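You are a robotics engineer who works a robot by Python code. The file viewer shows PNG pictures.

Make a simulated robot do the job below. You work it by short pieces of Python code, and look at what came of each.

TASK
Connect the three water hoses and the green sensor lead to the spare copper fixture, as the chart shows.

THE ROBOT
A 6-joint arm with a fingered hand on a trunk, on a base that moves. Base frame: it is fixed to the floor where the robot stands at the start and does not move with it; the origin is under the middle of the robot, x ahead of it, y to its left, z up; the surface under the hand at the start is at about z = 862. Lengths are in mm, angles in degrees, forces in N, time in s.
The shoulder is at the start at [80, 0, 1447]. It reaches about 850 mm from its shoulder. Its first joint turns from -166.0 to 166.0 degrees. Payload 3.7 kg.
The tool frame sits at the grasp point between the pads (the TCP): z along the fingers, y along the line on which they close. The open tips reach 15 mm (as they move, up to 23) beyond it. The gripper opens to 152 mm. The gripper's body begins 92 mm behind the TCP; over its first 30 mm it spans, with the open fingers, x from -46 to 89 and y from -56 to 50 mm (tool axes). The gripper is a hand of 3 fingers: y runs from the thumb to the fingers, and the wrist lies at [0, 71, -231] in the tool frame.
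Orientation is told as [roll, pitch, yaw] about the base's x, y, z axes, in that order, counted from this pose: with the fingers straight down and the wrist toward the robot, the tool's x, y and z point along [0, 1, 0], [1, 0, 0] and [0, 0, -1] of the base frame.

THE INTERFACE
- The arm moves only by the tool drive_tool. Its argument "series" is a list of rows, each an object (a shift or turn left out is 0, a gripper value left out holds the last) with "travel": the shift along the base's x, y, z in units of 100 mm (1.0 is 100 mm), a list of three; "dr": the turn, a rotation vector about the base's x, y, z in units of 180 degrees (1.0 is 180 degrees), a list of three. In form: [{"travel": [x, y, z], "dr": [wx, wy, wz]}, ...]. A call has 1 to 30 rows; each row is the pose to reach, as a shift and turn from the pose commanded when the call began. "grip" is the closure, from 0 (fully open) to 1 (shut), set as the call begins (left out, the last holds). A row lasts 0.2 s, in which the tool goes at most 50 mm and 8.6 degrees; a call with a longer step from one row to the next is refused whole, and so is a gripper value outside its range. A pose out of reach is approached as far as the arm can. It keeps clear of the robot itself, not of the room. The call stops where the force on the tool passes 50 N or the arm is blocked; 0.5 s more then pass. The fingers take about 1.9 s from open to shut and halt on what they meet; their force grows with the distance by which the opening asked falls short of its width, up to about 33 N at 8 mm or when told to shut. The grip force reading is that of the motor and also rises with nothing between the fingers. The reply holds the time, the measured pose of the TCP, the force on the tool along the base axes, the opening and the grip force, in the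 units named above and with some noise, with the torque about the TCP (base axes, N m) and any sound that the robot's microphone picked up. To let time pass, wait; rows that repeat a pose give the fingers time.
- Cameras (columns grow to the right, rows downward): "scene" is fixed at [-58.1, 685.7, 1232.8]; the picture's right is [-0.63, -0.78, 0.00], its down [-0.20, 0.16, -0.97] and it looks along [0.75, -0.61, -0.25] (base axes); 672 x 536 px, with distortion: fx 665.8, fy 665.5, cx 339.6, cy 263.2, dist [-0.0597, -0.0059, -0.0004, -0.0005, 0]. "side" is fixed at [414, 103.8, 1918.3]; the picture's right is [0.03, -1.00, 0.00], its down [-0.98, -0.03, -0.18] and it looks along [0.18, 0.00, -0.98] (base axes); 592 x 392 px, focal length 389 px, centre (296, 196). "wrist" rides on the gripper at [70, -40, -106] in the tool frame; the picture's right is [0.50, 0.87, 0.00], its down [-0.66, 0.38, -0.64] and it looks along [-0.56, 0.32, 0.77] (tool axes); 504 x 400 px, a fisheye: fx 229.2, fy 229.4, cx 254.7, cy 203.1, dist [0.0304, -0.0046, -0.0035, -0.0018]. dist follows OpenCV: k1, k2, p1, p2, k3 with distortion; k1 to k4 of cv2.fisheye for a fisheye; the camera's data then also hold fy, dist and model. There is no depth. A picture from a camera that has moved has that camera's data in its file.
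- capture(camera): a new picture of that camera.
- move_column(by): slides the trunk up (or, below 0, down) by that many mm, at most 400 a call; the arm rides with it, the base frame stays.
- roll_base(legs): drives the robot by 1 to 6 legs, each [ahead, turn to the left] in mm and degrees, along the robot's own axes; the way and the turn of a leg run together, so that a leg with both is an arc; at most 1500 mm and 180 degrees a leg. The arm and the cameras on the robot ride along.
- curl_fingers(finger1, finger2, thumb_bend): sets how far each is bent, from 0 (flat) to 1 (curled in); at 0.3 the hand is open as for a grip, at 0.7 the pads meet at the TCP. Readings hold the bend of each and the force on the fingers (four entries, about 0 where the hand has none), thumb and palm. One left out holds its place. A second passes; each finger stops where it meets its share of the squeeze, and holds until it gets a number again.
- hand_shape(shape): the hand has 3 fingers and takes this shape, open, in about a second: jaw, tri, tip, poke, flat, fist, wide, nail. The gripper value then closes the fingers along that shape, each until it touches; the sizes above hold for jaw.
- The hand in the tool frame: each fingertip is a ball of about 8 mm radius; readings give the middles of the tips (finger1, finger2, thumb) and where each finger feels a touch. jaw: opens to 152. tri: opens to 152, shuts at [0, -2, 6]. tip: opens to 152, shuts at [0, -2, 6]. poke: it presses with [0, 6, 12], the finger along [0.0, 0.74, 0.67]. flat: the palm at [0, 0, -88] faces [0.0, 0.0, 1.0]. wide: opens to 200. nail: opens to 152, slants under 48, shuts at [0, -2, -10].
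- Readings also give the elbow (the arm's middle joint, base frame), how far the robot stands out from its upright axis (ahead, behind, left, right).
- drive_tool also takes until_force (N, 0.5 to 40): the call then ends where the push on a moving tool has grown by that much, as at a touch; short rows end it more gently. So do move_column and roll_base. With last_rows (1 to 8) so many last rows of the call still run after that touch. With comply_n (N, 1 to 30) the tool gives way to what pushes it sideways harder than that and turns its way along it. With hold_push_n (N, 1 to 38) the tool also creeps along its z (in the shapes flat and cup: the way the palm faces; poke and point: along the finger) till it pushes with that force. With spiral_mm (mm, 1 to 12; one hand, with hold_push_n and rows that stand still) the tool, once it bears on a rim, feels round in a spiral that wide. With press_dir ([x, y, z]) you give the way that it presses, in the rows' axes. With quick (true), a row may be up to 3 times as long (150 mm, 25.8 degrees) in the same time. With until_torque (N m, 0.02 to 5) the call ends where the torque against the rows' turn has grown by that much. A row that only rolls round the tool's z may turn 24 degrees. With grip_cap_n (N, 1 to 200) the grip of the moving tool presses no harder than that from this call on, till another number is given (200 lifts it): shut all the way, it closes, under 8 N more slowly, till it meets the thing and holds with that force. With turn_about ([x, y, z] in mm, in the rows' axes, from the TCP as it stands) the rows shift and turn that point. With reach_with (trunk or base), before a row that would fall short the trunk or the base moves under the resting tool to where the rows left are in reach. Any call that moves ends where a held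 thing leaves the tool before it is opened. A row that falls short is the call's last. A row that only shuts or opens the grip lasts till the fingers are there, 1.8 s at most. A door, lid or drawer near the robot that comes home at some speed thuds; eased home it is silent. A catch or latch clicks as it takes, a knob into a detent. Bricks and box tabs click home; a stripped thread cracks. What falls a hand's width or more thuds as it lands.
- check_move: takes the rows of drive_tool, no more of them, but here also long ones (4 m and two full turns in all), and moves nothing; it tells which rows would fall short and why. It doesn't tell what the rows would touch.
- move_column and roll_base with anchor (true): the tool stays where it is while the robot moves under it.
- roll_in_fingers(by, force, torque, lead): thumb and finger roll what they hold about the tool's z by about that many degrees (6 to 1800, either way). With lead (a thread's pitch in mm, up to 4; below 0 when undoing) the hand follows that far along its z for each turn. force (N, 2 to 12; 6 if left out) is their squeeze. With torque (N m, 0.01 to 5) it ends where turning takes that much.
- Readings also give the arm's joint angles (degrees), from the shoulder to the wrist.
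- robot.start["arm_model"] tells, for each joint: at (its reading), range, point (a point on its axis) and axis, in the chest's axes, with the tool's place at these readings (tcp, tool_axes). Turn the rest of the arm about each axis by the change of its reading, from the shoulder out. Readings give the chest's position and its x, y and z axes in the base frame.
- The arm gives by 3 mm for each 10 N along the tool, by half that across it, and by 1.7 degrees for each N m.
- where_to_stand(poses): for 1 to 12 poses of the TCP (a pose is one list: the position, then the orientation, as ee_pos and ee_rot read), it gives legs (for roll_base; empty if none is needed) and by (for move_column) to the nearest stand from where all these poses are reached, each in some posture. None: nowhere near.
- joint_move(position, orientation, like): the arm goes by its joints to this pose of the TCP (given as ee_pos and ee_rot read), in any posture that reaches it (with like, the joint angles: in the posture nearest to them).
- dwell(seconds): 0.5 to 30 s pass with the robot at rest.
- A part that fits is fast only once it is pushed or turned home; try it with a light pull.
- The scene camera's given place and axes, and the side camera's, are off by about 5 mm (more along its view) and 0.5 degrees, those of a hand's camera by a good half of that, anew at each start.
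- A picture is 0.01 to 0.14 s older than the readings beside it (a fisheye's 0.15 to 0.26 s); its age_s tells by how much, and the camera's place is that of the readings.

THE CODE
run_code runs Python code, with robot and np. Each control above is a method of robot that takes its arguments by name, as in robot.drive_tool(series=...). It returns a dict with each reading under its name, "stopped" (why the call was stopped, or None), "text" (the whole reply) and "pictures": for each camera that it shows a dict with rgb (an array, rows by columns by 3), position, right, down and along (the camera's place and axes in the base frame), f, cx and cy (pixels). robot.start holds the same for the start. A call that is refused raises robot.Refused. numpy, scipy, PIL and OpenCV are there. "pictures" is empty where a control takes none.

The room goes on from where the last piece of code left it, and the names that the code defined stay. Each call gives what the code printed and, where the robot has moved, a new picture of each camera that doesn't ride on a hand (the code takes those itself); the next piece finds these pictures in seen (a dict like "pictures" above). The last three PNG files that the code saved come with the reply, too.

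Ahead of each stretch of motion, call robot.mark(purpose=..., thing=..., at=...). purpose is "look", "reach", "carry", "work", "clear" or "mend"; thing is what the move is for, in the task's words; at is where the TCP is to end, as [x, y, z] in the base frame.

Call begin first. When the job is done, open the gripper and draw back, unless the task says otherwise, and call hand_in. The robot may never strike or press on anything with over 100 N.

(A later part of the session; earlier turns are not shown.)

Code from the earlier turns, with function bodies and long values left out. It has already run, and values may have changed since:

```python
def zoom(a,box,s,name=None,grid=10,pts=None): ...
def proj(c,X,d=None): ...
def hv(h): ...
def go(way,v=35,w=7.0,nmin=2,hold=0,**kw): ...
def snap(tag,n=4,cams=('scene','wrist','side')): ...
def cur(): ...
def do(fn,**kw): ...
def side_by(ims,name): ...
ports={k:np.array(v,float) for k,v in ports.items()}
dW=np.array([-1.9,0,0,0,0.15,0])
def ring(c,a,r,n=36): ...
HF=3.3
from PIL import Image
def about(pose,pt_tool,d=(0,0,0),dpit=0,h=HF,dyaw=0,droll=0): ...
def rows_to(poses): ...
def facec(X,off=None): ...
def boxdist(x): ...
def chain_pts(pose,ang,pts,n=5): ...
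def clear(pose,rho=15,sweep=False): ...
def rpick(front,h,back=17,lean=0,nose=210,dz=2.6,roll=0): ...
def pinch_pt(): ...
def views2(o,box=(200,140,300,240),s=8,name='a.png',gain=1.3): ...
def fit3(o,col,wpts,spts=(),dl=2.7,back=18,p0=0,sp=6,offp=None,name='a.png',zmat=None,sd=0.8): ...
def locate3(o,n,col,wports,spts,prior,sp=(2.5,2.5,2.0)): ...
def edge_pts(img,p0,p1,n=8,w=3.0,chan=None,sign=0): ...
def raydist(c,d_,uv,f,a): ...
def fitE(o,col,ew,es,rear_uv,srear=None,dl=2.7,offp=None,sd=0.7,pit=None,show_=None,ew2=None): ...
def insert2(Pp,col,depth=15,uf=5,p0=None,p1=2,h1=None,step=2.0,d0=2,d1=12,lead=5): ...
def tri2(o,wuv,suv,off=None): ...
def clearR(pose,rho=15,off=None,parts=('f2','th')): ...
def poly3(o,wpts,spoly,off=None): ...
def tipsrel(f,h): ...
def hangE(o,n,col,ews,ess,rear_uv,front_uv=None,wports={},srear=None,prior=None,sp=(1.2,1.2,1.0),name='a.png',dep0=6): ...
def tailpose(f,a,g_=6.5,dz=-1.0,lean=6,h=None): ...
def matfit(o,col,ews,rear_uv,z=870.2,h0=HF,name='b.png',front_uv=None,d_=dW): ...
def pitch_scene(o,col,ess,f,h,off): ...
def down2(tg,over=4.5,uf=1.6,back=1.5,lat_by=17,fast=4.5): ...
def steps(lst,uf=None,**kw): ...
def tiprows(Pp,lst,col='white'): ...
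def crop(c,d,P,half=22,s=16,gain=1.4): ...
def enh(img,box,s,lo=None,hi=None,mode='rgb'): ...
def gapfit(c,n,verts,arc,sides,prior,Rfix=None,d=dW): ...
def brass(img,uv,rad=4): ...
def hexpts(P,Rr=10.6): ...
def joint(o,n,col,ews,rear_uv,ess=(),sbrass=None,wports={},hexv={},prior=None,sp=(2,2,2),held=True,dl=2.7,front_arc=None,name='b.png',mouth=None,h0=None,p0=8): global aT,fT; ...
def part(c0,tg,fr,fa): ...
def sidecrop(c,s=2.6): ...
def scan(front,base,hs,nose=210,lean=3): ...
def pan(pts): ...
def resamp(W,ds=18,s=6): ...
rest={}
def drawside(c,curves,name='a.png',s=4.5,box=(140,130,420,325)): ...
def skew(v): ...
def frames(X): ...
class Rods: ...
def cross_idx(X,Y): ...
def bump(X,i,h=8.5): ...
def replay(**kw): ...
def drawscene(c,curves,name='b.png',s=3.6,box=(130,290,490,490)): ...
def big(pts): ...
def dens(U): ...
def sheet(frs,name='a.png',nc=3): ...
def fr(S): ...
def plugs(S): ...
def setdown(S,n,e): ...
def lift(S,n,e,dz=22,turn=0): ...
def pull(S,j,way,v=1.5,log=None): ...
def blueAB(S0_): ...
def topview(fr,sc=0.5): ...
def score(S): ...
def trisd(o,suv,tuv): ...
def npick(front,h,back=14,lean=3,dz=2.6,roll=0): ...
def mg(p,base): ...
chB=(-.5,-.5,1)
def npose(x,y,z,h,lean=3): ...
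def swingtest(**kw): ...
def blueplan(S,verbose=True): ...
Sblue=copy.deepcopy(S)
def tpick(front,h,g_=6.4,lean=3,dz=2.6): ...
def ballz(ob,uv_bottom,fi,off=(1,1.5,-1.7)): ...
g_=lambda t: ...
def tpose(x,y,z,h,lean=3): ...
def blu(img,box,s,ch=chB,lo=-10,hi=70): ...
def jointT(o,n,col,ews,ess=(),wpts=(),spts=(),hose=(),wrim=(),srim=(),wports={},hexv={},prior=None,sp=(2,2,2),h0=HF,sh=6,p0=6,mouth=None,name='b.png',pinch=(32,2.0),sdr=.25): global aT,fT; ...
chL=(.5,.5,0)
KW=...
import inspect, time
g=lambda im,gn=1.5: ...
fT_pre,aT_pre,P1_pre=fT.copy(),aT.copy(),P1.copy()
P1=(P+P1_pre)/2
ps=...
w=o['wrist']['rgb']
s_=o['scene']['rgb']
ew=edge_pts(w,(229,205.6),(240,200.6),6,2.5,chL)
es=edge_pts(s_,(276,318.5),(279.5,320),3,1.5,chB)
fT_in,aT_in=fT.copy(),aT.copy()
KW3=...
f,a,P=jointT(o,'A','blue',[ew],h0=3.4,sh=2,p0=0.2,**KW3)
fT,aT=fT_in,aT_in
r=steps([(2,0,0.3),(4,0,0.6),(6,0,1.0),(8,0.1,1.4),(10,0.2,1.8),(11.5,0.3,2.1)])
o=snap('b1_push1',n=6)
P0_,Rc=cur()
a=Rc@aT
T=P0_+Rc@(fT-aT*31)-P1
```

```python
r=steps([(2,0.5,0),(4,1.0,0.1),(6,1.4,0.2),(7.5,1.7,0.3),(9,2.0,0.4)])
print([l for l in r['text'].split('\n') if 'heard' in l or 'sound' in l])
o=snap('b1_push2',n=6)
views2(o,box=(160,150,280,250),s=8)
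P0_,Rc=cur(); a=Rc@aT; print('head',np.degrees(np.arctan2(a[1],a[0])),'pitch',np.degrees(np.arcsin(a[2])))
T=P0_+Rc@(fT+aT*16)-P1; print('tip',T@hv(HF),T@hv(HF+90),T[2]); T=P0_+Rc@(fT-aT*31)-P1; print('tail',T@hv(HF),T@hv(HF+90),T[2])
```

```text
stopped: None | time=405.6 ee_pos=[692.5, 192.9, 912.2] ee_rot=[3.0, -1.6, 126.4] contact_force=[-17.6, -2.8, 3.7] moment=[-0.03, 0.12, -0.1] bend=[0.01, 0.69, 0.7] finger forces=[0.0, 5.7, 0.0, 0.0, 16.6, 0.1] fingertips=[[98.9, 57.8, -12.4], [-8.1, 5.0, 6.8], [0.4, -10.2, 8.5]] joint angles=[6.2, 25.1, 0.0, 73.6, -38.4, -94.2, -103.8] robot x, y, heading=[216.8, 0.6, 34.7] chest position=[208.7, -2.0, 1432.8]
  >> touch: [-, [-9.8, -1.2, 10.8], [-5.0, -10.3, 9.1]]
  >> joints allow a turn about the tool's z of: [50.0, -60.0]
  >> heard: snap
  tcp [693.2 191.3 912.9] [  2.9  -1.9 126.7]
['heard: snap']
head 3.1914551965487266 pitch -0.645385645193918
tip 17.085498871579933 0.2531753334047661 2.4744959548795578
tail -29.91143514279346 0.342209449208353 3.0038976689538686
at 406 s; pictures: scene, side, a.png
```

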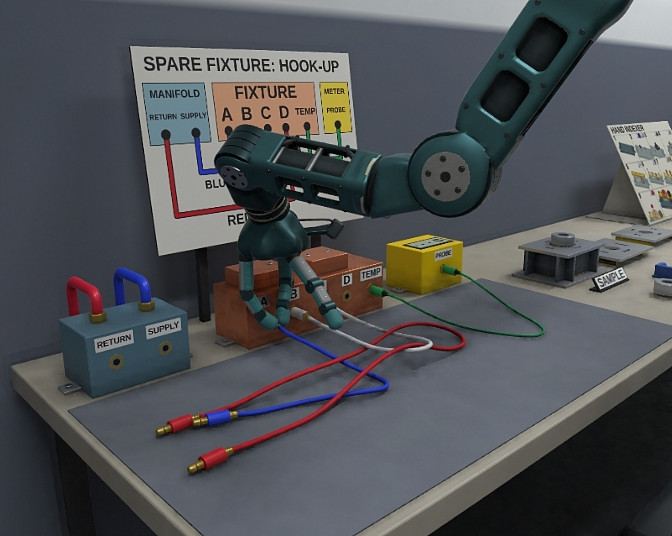

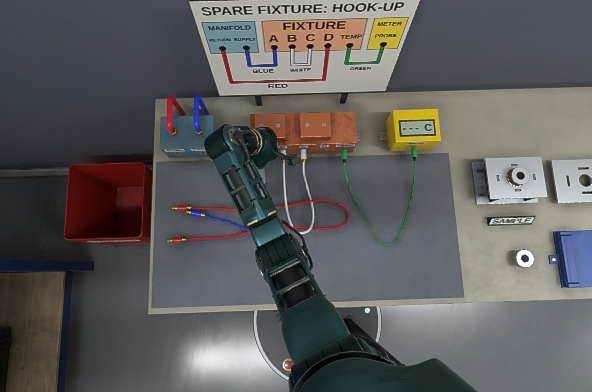

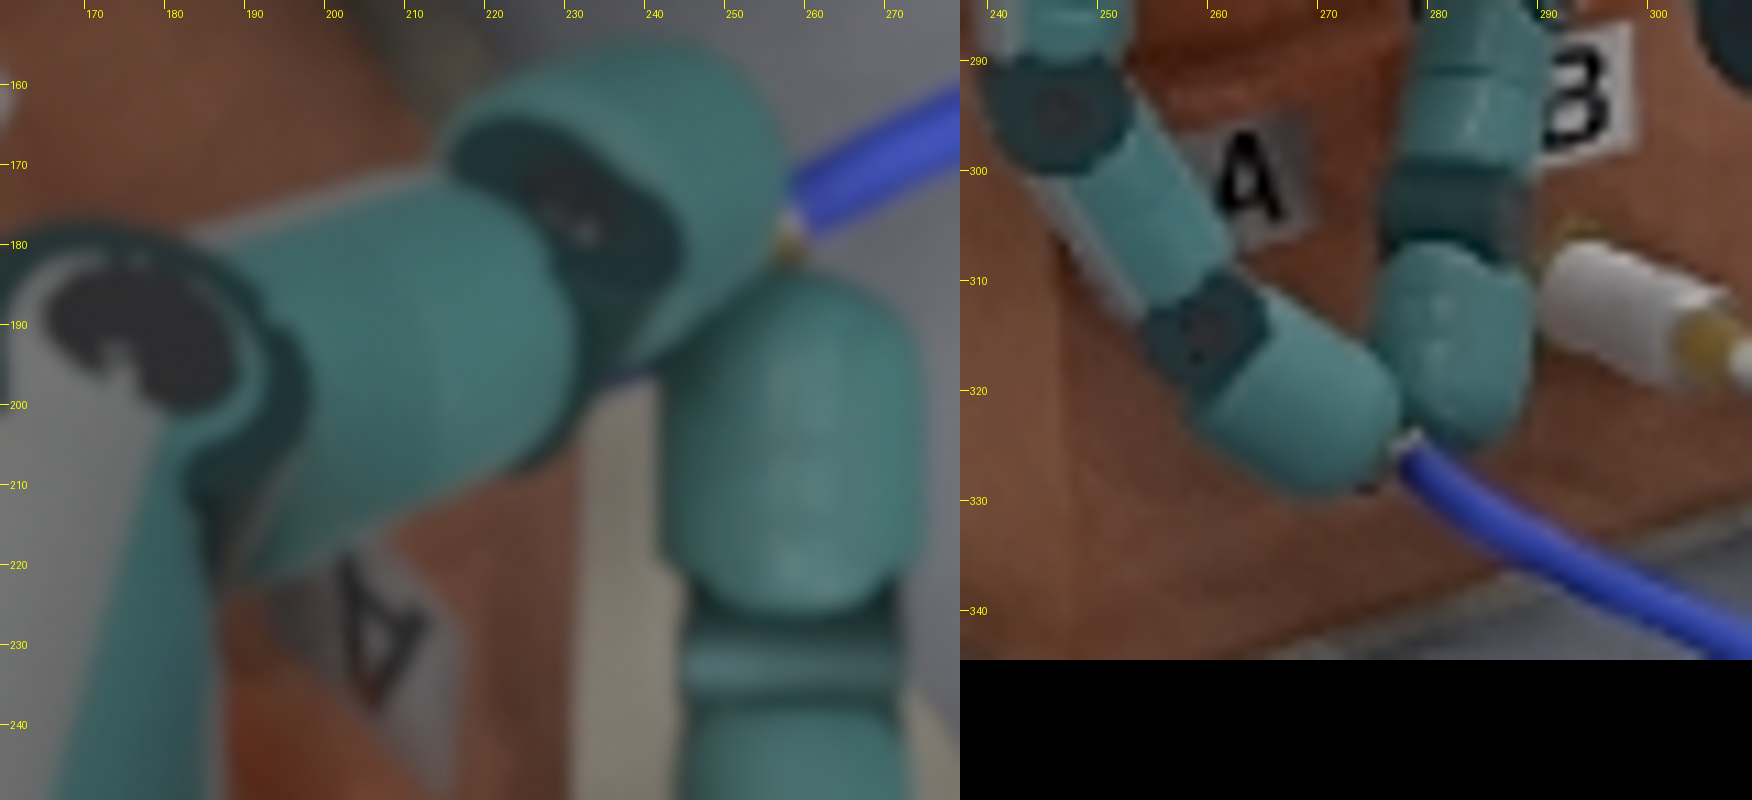

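```python
robot.mark(purpose='work',thing='light pull on blue hose plug in port A',at=(cur()[0]-hv(HF)*6).round(0).tolist())
r=steps([(-3,-0.5,-0.3),(-6,-1,-0.8),(-9,-1.4,-1.4),(-11.5,-1.8,-2.0),(-13,-2,-2.3),(-13,-2,-2.3),(-13,-2,-2.3)])
o=snap('b1_pull',n=4)
views2(o,box=(160,150,280,250),s=8)
P0_,Rc=cur(); T=P0_+Rc@(fT+aT*16)-P1; print('tip',T@hv(HF),T@hv(HF+90),T[2])
```

```text
stopped: stopped in row 7: the held thing left the tool; the commanded pose is now the measured one | time=407.6 ee_pos=[688.1, 192.7, 914.0] ee_rot=[2.0, -1.3, 126.6] contact_force=[-0.2, -1.2, 2.8] mean force=[0.15, -0.89, 0.79] moment=[-0.01, 0.0, -0.02] bend=[0.01, 0.68, 0.7] finger forces=[0.1, 0.2, 0.1, 0.0, 1.4, 0.0] fingertips=[[98.9, 57.8, -12.4], [-9.0, 5.2, 6.4], [0.4, -10.5, 9.4]] joint angles=[5.8, 22.9, 0.0, 77.3, -38.7, -94.6, -103.9] robot x, y, heading=[216.8, 0.7, 34.7] chest position=[213.4, -1.3, 1432.6]
  >> touch: [-, -, [-4.3, -5.9, 12.1]]
  >> joints allow a turn about the tool's z of: [40.0, -60.0]
  >> stopped in row 7: the held thing left the tool; the commanded pose is now the measured one
  tcp [687.3 191.3 912.6] [  1.9  -1.5 126.9]
tip 11.377700204172225 0.7476855770108488 3.0309770216043717
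at 408 s; pictures: scene, side, a.png
```

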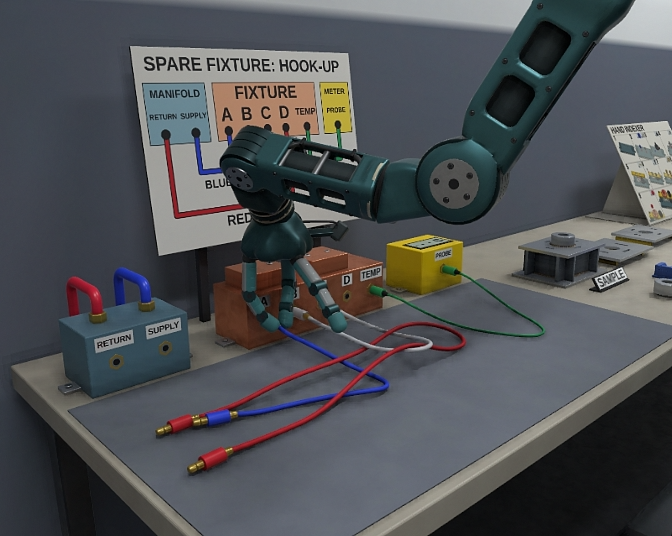

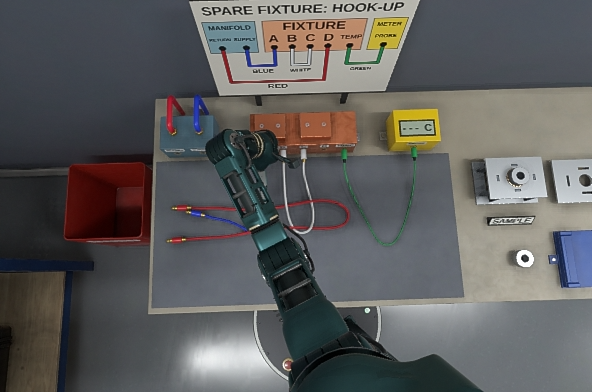

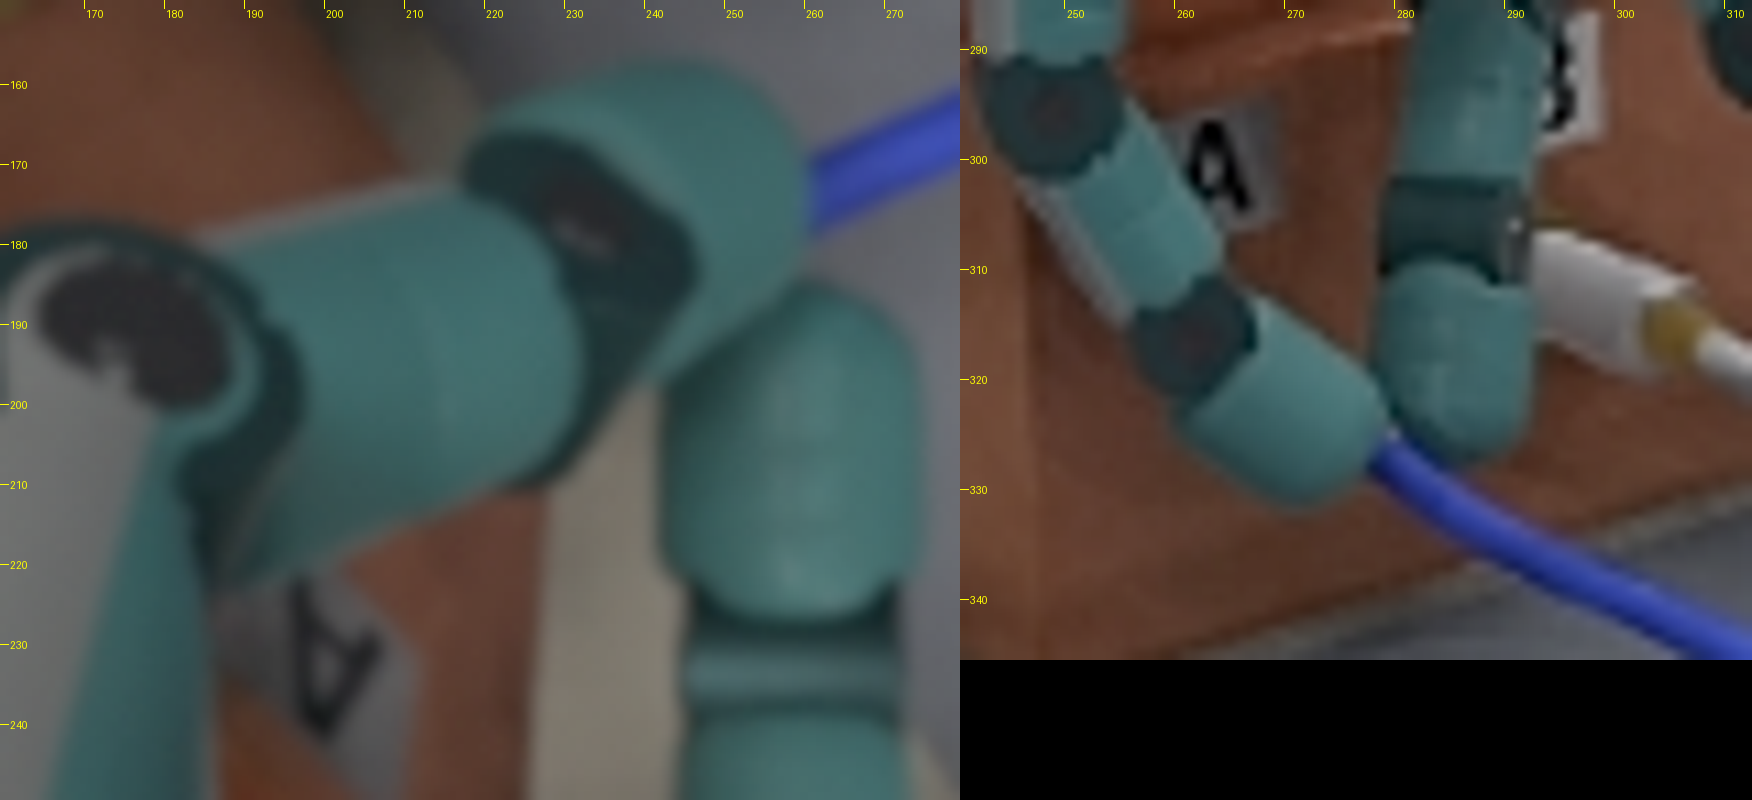

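```python
o=snap('preB2',n=8)
side_by([zoom(g(o['scene']['rgb'],1.2),(150,395,270,480),8,grid=10),zoom(g(o['side']['rgb'],1.2),(160,190,250,255),10,grid=10)],'a.png')
```

```text
at 408 s; pictures: a.png
```

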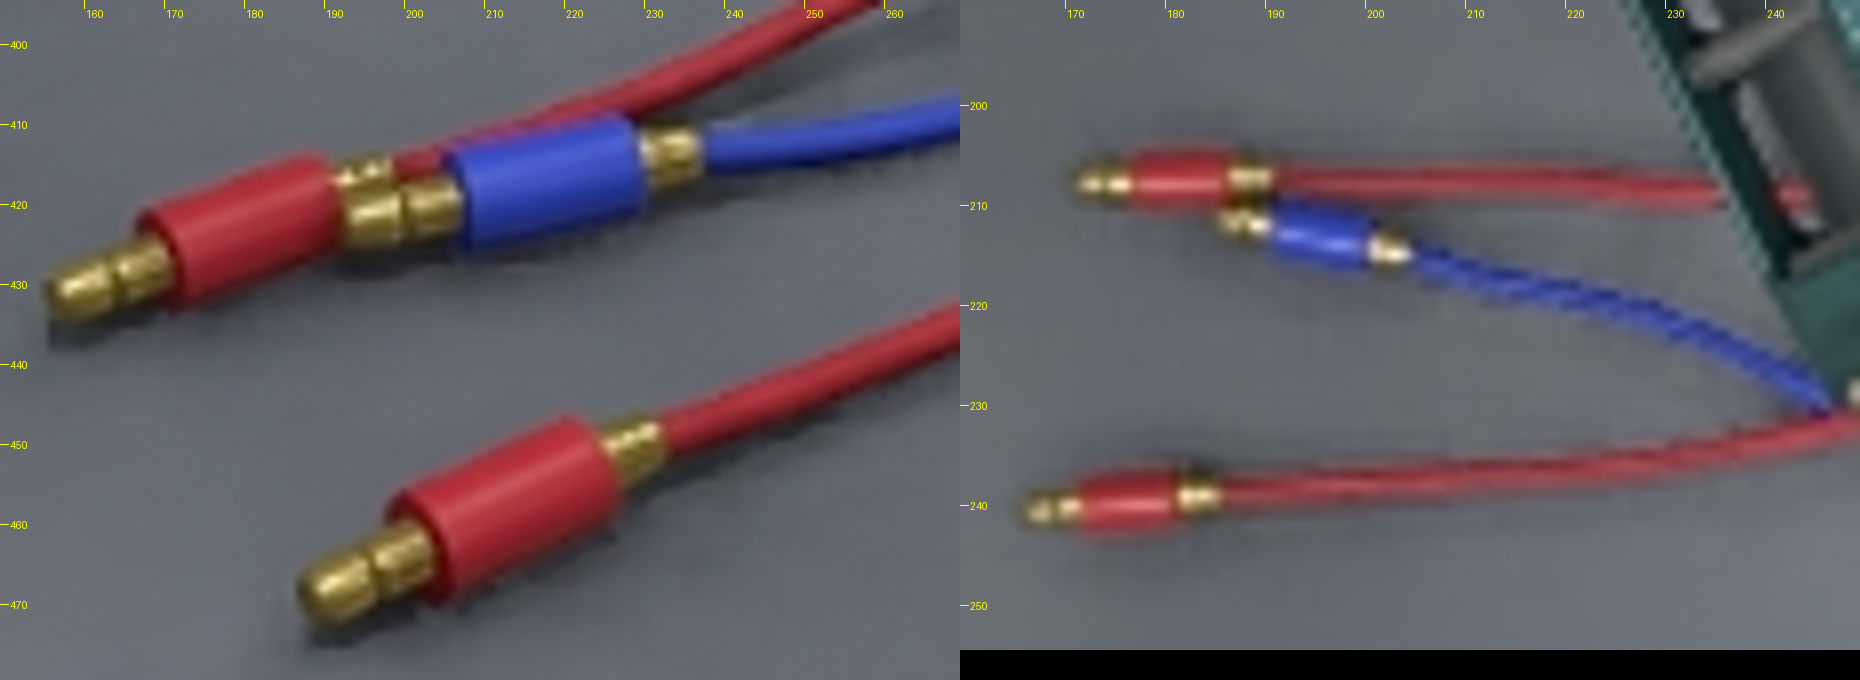

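```python
robot.mark(purpose='clear',thing='blue hose plug in port A',at=(cur()[0]+np.array([-25,0,45])).round(0).tolist())
r=do('curl_fingers',finger2=0.632,thumb_bend=0.632)
c0=cur()
r=go([(c0[0]+np.array([-4,0,16]),c0[1]),(c0[0]+np.array([-28,4,45]),c0[1])],v=20)
o=snap('afterA',n=8)
Image.fromarray(o['scene']['rgb']).resize((1344,1072),Image.BICUBIC).save('c.png')
side_by([zoom(g(o['wrist']['rgb'],1.3),(140,130,300,270),6,grid=10),zoom(g(o['scene']['rgb'],1.3),(240,290,340,350),9,grid=10)],'a.png')
```

```text
stopped: None | time=408.7 ee_pos=[688.4, 192.1, 911.1] ee_rot=[2.0, -1.4, 126.6] contact_force=[0.0, 0.1, 0.4] mean force=[-0.2, -0.02, 0.32] moment=[-0.05, 0.02, -0.01] bend=[0.01, 0.63, 0.63] finger forces=[0.0, 0.1, 0.0, 0.1, 0.0, 0.0] fingertips=[[98.9, 57.8, -12.4], [-19.4, 11.0, 5.3], [-0.1, -22.1, 6.6]] joint angles=[5.8, 22.9, 0.0, 77.0, -38.6, -94.4, -103.7] robot x, y, heading=[216.8, 0.7, 34.7] chest position=[212.9, -0.9, 1432.7]
  tcp [688.  191.3 911.4] [  2.   -1.6 126.9]
stopped: None | time=409.8 ee_pos=[658.2, 196.9, 956.3] ee_rot=[2.0, -1.3, 126.6] contact_force=[0.2, 0.4, -1.3] moment=[0.02, 0.02, 0.0] bend=[0.01, 0.63, 0.63] finger forces=[0.0, 0.1, 0.0, 0.1, 0.1, 0.1] fingertips=[[98.9, 57.8, -12.4], [-19.4, 11.0, 5.3], [-0.1, -22.1, 6.6]] joint angles=[3.2, 19.9, 0.0, 91.7, -40.3, -104.9, -109.2] robot x, y, heading=[216.8, 0.7, 34.7] chest position=[212.6, -0.7, 1432.7]
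  >> joints allow a turn about the tool's z of: [20.0, -60.0]
  tcp [658.7 196.5 956.3] [  1.8  -1.6 127. ]
at 410 s; pictures: scene, side, c.png, a.png
```

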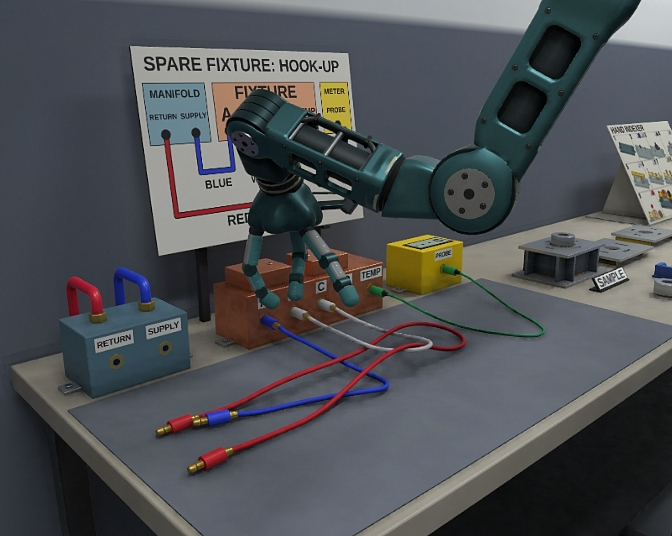

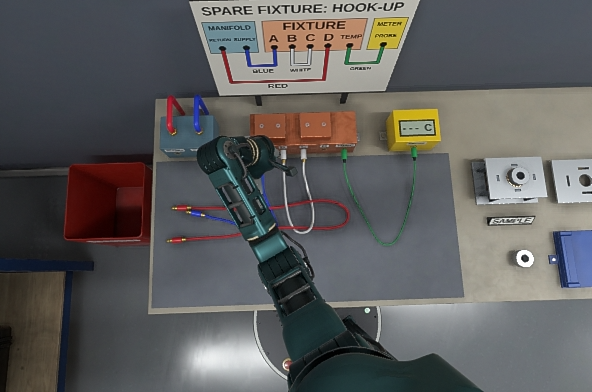

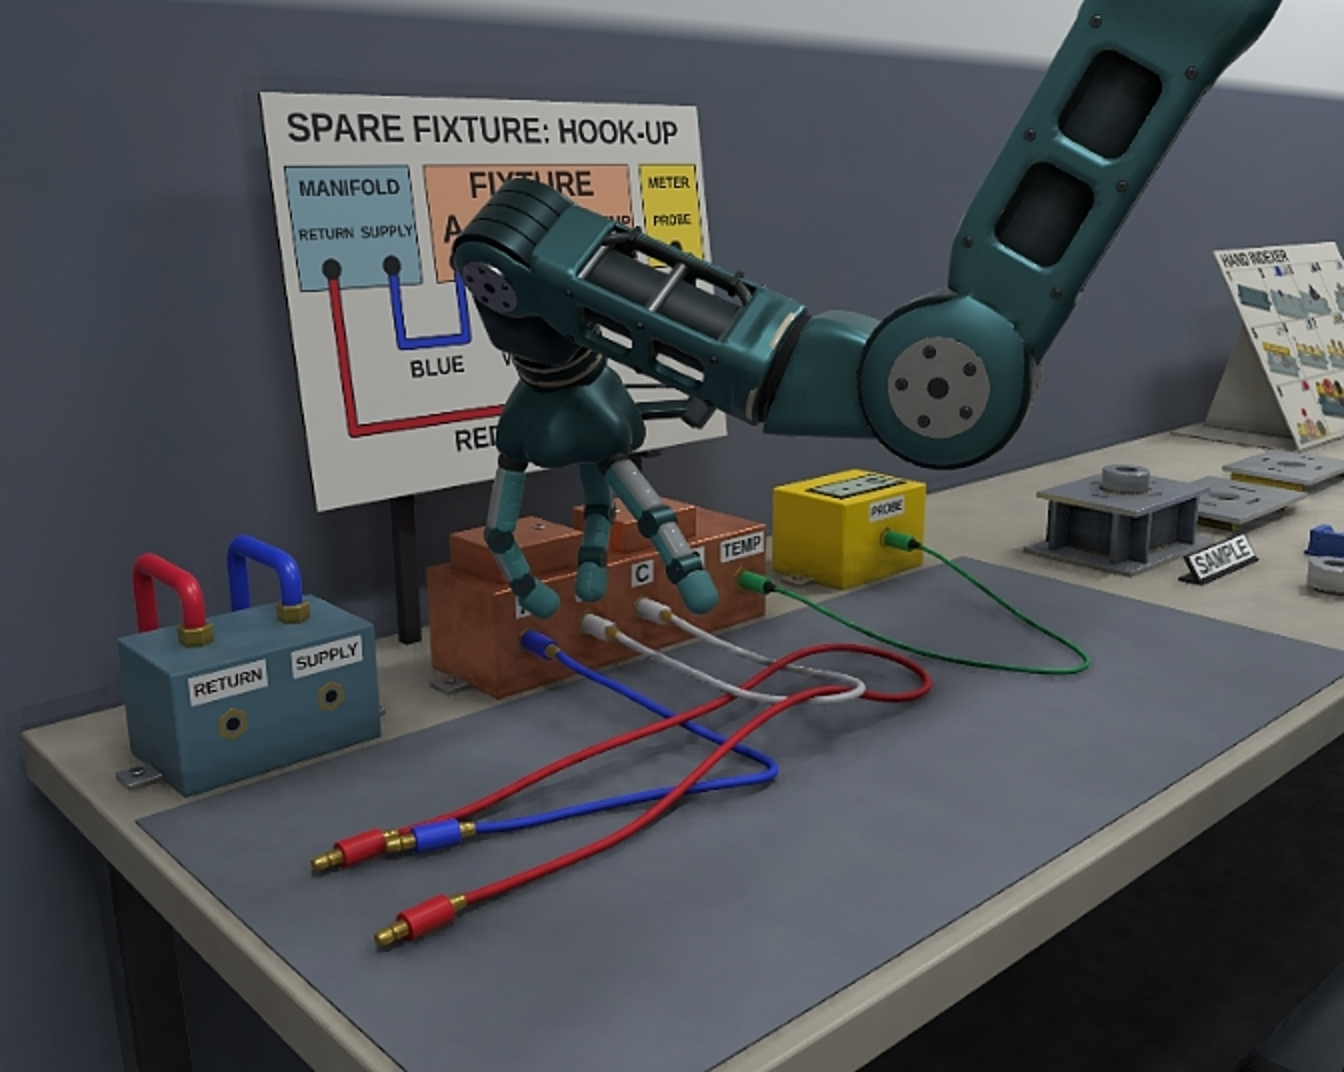

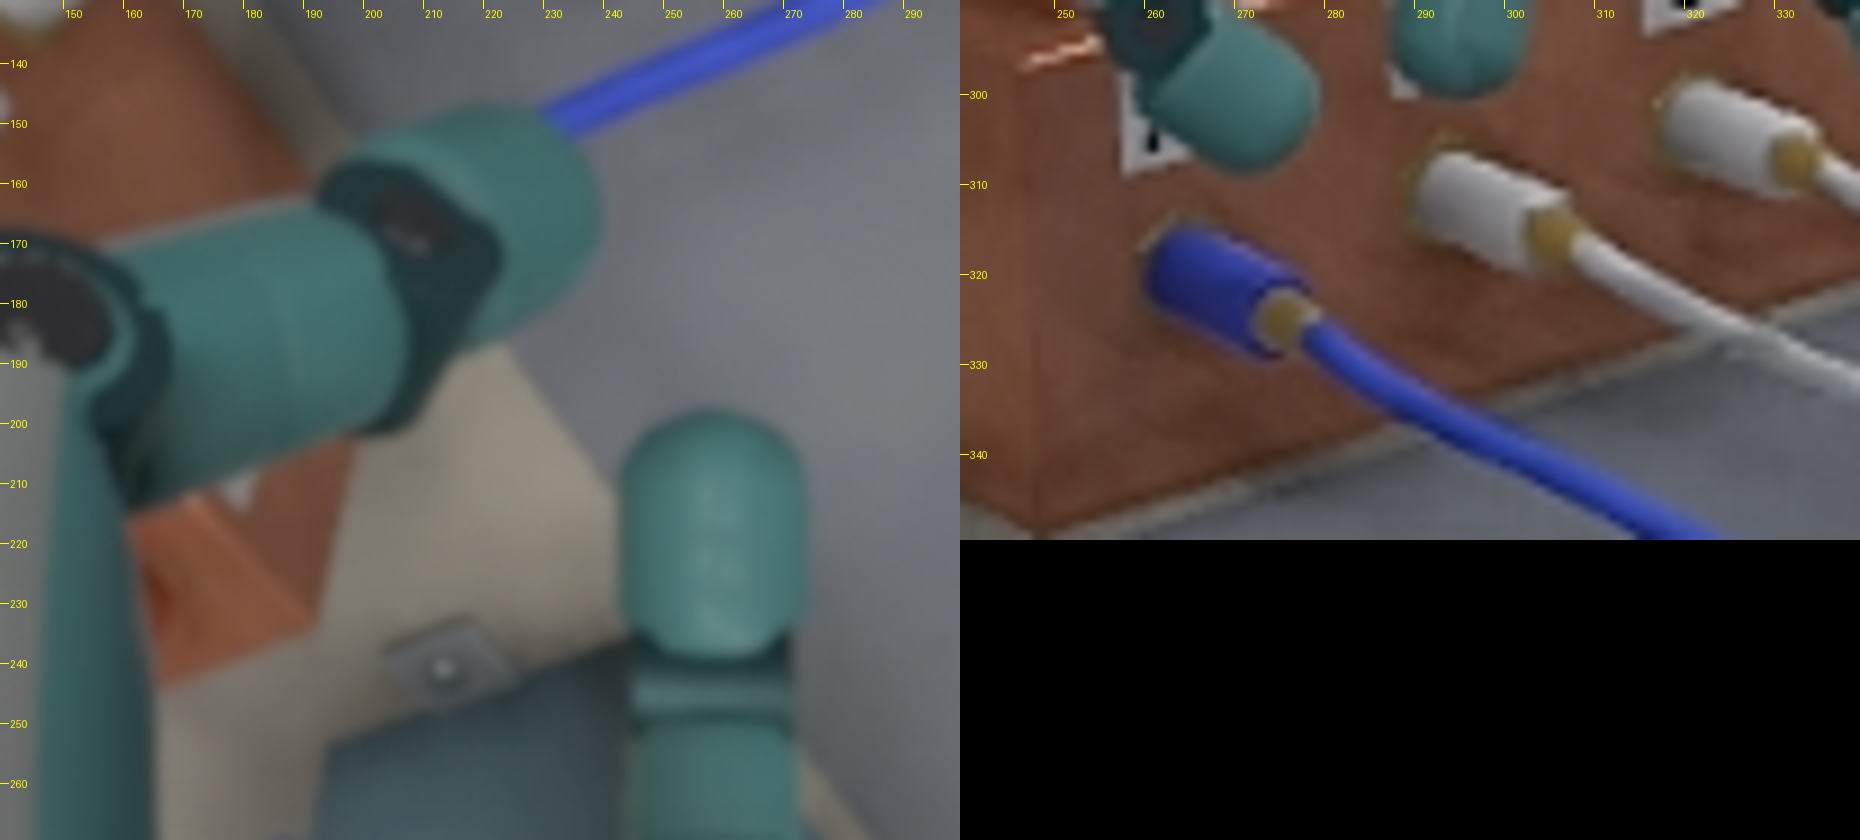

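```python
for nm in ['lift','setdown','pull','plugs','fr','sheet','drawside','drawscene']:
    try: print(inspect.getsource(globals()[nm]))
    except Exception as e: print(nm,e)
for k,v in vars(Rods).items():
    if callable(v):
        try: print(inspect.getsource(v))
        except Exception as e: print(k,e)
print(type(Sblue), [ (k,getattr(v,'shape',None)) for k,v in vars(Sblue).items()])
```

```text
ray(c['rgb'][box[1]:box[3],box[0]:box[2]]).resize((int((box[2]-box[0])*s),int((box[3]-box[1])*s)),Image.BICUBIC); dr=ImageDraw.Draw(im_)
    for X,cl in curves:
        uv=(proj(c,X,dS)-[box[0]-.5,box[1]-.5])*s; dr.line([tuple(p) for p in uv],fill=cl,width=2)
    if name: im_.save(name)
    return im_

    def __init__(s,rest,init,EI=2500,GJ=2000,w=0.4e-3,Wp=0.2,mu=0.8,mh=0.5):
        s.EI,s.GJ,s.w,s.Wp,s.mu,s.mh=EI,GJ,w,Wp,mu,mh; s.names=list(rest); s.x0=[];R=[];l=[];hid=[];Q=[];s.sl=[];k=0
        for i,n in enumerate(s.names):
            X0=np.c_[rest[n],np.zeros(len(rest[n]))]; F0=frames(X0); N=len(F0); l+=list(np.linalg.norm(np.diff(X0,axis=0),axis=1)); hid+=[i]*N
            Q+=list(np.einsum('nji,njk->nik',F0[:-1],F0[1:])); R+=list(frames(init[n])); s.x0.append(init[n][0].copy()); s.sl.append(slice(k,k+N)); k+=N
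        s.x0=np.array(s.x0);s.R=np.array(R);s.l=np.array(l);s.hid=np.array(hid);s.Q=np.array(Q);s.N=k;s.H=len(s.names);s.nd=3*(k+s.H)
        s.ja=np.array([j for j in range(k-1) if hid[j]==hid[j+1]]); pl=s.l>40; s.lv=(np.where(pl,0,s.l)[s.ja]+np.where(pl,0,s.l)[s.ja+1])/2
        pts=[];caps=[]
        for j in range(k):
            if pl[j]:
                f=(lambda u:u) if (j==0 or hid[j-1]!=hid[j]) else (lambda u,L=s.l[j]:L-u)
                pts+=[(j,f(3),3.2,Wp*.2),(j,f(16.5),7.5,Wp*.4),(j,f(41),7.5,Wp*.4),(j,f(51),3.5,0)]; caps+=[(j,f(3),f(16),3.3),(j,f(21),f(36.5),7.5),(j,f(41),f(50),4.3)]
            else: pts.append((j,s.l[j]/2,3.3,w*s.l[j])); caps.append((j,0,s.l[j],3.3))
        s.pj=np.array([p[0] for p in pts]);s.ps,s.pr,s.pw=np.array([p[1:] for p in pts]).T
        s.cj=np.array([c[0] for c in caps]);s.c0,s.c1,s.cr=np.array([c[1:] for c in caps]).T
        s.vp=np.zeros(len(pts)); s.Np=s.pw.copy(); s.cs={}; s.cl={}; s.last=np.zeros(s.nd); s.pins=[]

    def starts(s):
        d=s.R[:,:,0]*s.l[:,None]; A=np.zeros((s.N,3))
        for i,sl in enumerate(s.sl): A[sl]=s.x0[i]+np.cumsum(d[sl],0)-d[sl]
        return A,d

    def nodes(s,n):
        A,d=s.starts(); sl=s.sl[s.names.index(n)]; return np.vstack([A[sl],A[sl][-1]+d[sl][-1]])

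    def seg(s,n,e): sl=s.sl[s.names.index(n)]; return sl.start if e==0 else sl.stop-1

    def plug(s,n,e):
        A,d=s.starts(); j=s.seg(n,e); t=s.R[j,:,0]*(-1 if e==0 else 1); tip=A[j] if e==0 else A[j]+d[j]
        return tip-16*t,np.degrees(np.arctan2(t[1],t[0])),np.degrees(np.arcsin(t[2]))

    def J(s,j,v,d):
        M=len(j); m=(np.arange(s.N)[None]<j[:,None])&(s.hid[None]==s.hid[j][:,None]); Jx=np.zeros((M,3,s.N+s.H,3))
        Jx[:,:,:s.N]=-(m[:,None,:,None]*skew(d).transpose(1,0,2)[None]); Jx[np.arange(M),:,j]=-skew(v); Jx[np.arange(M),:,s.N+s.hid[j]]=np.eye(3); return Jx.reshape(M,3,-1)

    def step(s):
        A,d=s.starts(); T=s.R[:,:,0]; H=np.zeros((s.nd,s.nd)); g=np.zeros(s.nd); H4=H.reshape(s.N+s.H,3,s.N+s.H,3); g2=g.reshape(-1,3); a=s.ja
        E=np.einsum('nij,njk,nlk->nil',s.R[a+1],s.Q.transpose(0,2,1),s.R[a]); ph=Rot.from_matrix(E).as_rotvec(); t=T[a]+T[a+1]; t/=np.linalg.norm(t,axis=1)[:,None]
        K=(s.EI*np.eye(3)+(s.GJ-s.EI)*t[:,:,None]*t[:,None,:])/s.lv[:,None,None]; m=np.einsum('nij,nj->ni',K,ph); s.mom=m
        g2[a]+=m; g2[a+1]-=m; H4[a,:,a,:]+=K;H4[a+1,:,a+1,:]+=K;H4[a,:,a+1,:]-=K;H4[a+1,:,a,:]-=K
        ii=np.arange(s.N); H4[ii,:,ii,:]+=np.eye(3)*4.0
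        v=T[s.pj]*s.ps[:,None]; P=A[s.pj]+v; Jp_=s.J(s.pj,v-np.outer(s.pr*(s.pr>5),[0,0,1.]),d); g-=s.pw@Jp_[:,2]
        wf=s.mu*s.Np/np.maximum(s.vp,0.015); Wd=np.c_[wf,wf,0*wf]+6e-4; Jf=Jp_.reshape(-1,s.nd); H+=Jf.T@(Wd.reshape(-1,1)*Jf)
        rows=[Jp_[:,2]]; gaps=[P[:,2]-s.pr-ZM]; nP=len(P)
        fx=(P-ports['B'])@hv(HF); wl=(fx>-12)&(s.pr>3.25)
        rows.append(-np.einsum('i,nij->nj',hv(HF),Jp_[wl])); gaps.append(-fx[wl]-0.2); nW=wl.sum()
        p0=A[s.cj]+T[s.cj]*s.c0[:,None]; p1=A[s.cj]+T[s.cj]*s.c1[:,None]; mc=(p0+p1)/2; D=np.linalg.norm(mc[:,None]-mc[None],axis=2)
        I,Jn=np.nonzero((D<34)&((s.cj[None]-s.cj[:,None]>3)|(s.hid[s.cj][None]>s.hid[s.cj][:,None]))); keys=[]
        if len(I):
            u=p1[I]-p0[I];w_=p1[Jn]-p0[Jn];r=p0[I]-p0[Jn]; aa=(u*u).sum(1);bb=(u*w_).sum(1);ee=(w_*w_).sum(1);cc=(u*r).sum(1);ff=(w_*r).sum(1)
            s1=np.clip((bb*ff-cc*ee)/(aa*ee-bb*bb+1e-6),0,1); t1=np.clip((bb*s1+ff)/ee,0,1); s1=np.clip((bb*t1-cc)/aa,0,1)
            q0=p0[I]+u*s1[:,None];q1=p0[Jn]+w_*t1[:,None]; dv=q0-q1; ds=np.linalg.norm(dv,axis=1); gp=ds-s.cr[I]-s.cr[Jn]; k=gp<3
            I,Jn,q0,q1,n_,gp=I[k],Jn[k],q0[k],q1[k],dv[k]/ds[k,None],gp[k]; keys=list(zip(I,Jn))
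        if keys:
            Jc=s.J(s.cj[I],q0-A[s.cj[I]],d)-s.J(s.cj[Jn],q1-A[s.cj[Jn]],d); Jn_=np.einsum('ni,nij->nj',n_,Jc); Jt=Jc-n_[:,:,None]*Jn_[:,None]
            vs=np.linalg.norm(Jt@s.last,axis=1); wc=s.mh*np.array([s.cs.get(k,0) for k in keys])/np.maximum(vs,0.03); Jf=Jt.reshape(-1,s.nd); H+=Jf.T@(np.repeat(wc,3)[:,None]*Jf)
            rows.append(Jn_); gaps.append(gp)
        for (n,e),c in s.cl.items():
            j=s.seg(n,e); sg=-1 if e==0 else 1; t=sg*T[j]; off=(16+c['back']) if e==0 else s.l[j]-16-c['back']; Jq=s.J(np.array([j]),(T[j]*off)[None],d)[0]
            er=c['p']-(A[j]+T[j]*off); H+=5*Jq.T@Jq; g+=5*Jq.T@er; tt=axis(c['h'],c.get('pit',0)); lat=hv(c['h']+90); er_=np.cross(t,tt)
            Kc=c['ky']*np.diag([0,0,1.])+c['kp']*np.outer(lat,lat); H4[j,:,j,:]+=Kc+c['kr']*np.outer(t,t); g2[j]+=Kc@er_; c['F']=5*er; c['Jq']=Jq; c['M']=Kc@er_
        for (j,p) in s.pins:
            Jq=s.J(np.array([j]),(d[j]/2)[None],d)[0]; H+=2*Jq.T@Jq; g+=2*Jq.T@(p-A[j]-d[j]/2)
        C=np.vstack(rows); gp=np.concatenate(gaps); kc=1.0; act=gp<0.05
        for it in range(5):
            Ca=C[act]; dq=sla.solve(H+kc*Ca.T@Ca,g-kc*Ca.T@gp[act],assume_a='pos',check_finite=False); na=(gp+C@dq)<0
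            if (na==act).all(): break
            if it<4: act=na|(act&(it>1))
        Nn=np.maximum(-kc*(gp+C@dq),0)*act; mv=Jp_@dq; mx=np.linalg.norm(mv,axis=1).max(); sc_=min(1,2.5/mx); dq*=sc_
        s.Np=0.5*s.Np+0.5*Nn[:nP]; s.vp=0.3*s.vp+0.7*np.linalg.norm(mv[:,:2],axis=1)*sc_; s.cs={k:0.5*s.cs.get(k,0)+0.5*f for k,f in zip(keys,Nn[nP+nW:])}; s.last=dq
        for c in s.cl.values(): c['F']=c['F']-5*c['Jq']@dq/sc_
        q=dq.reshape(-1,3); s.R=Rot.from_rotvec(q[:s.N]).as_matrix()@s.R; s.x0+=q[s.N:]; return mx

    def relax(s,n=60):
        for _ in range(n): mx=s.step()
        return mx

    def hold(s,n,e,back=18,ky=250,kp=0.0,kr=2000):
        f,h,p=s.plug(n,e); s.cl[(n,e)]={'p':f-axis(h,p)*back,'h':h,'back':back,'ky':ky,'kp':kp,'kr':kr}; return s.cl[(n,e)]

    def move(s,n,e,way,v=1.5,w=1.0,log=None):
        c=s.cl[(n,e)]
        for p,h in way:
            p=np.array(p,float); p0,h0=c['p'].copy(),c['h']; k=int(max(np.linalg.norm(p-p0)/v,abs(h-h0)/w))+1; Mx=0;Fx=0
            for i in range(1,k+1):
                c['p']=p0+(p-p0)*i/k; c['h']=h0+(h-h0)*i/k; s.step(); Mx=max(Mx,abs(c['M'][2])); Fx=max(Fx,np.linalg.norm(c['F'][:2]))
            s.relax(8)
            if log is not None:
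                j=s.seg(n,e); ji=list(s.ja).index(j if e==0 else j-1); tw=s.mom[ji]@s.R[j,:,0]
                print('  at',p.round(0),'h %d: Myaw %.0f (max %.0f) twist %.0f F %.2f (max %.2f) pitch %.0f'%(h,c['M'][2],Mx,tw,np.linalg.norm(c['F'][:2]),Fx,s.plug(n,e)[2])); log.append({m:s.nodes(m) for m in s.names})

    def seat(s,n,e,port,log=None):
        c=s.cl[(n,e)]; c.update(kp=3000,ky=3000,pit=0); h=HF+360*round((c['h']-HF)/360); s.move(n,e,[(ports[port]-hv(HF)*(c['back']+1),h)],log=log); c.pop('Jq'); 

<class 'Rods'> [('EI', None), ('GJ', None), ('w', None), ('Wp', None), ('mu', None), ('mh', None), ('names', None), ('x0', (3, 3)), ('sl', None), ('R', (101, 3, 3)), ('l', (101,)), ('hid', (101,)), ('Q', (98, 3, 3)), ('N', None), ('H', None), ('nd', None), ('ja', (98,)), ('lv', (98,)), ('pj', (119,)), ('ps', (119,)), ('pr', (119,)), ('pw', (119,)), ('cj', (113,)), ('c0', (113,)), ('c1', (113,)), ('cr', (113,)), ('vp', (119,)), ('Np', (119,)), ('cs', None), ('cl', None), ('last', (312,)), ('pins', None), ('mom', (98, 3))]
at 410 s; pictures: none, as the robot has not moved
```

```python
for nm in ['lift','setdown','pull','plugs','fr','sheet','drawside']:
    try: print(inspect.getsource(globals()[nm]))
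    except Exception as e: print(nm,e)
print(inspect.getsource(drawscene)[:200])
print(Sblue.names, Sblue.cl.keys(), [ (n,len(rest[n]), np.linalg.norm(np.diff(rest[n],axis=0),axis=1).sum().round()) for n in rest])
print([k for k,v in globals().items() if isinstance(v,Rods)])
np.set_printoptions(linewidth=200,suppress=True)
for n in rest: print(n, np.round(rest[n]).astype(int).tolist())
Image.fromarray(o['wrist']['rgb']).resize((1008,800),Image.BICUBIC).save('b.png')
zoom(g(o['scene']['rgb'],1.2),(150,300,480,480),5,'a.png',grid=20)
zoom(g(o['side']['rgb'],1.2),(160,140,370,260),8,'c.png',grid=10)
```

```text
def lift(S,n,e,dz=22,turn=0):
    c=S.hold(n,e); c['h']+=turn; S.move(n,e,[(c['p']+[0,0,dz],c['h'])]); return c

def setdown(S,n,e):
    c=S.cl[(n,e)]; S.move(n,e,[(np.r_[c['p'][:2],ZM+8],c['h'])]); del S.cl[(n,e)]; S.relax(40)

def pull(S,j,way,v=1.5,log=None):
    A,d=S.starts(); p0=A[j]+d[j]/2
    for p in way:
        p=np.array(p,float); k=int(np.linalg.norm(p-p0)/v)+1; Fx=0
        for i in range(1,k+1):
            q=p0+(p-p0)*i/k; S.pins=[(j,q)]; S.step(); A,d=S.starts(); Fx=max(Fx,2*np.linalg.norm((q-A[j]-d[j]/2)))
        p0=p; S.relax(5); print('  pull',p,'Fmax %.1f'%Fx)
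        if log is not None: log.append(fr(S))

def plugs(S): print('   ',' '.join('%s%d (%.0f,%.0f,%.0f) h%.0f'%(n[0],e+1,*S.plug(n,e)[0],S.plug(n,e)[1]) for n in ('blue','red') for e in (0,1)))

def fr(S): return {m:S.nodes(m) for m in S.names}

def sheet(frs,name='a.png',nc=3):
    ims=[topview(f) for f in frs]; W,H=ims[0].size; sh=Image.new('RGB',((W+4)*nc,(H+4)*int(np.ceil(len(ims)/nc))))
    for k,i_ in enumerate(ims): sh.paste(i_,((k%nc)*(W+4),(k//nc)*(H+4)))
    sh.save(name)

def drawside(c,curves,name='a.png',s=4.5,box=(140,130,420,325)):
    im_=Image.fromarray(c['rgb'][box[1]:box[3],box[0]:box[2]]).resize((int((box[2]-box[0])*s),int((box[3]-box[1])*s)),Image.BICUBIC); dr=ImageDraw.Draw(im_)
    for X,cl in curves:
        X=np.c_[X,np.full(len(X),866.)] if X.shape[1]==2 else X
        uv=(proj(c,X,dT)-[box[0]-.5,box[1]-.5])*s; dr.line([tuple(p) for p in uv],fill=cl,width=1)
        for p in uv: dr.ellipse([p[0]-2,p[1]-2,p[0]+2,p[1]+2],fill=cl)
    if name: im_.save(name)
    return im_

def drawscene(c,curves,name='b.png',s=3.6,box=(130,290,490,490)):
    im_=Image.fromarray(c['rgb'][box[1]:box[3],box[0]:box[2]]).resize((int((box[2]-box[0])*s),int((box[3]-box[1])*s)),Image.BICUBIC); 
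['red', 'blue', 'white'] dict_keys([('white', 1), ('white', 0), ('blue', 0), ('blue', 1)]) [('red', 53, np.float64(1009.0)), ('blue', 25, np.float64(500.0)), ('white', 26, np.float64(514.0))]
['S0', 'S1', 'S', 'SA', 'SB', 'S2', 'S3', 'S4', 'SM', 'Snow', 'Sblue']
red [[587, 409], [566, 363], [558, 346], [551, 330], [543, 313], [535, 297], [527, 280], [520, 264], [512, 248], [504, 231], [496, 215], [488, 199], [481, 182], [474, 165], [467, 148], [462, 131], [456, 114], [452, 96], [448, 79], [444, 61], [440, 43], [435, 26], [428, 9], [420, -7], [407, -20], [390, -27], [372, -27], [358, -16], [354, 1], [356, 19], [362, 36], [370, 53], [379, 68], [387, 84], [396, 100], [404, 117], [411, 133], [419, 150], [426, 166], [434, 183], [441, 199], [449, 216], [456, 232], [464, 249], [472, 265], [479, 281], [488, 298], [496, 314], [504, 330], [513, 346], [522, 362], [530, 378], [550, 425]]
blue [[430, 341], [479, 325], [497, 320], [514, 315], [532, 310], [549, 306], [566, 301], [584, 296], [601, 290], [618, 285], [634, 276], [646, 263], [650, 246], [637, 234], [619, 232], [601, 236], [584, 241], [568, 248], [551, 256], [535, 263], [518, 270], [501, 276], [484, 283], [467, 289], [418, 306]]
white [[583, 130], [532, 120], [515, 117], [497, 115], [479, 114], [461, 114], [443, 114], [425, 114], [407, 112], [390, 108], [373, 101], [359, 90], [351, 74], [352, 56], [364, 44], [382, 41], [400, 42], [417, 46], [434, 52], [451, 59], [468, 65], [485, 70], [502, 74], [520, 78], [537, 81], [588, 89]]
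at 410 s; pictures: b.png, a.png, c.png
```

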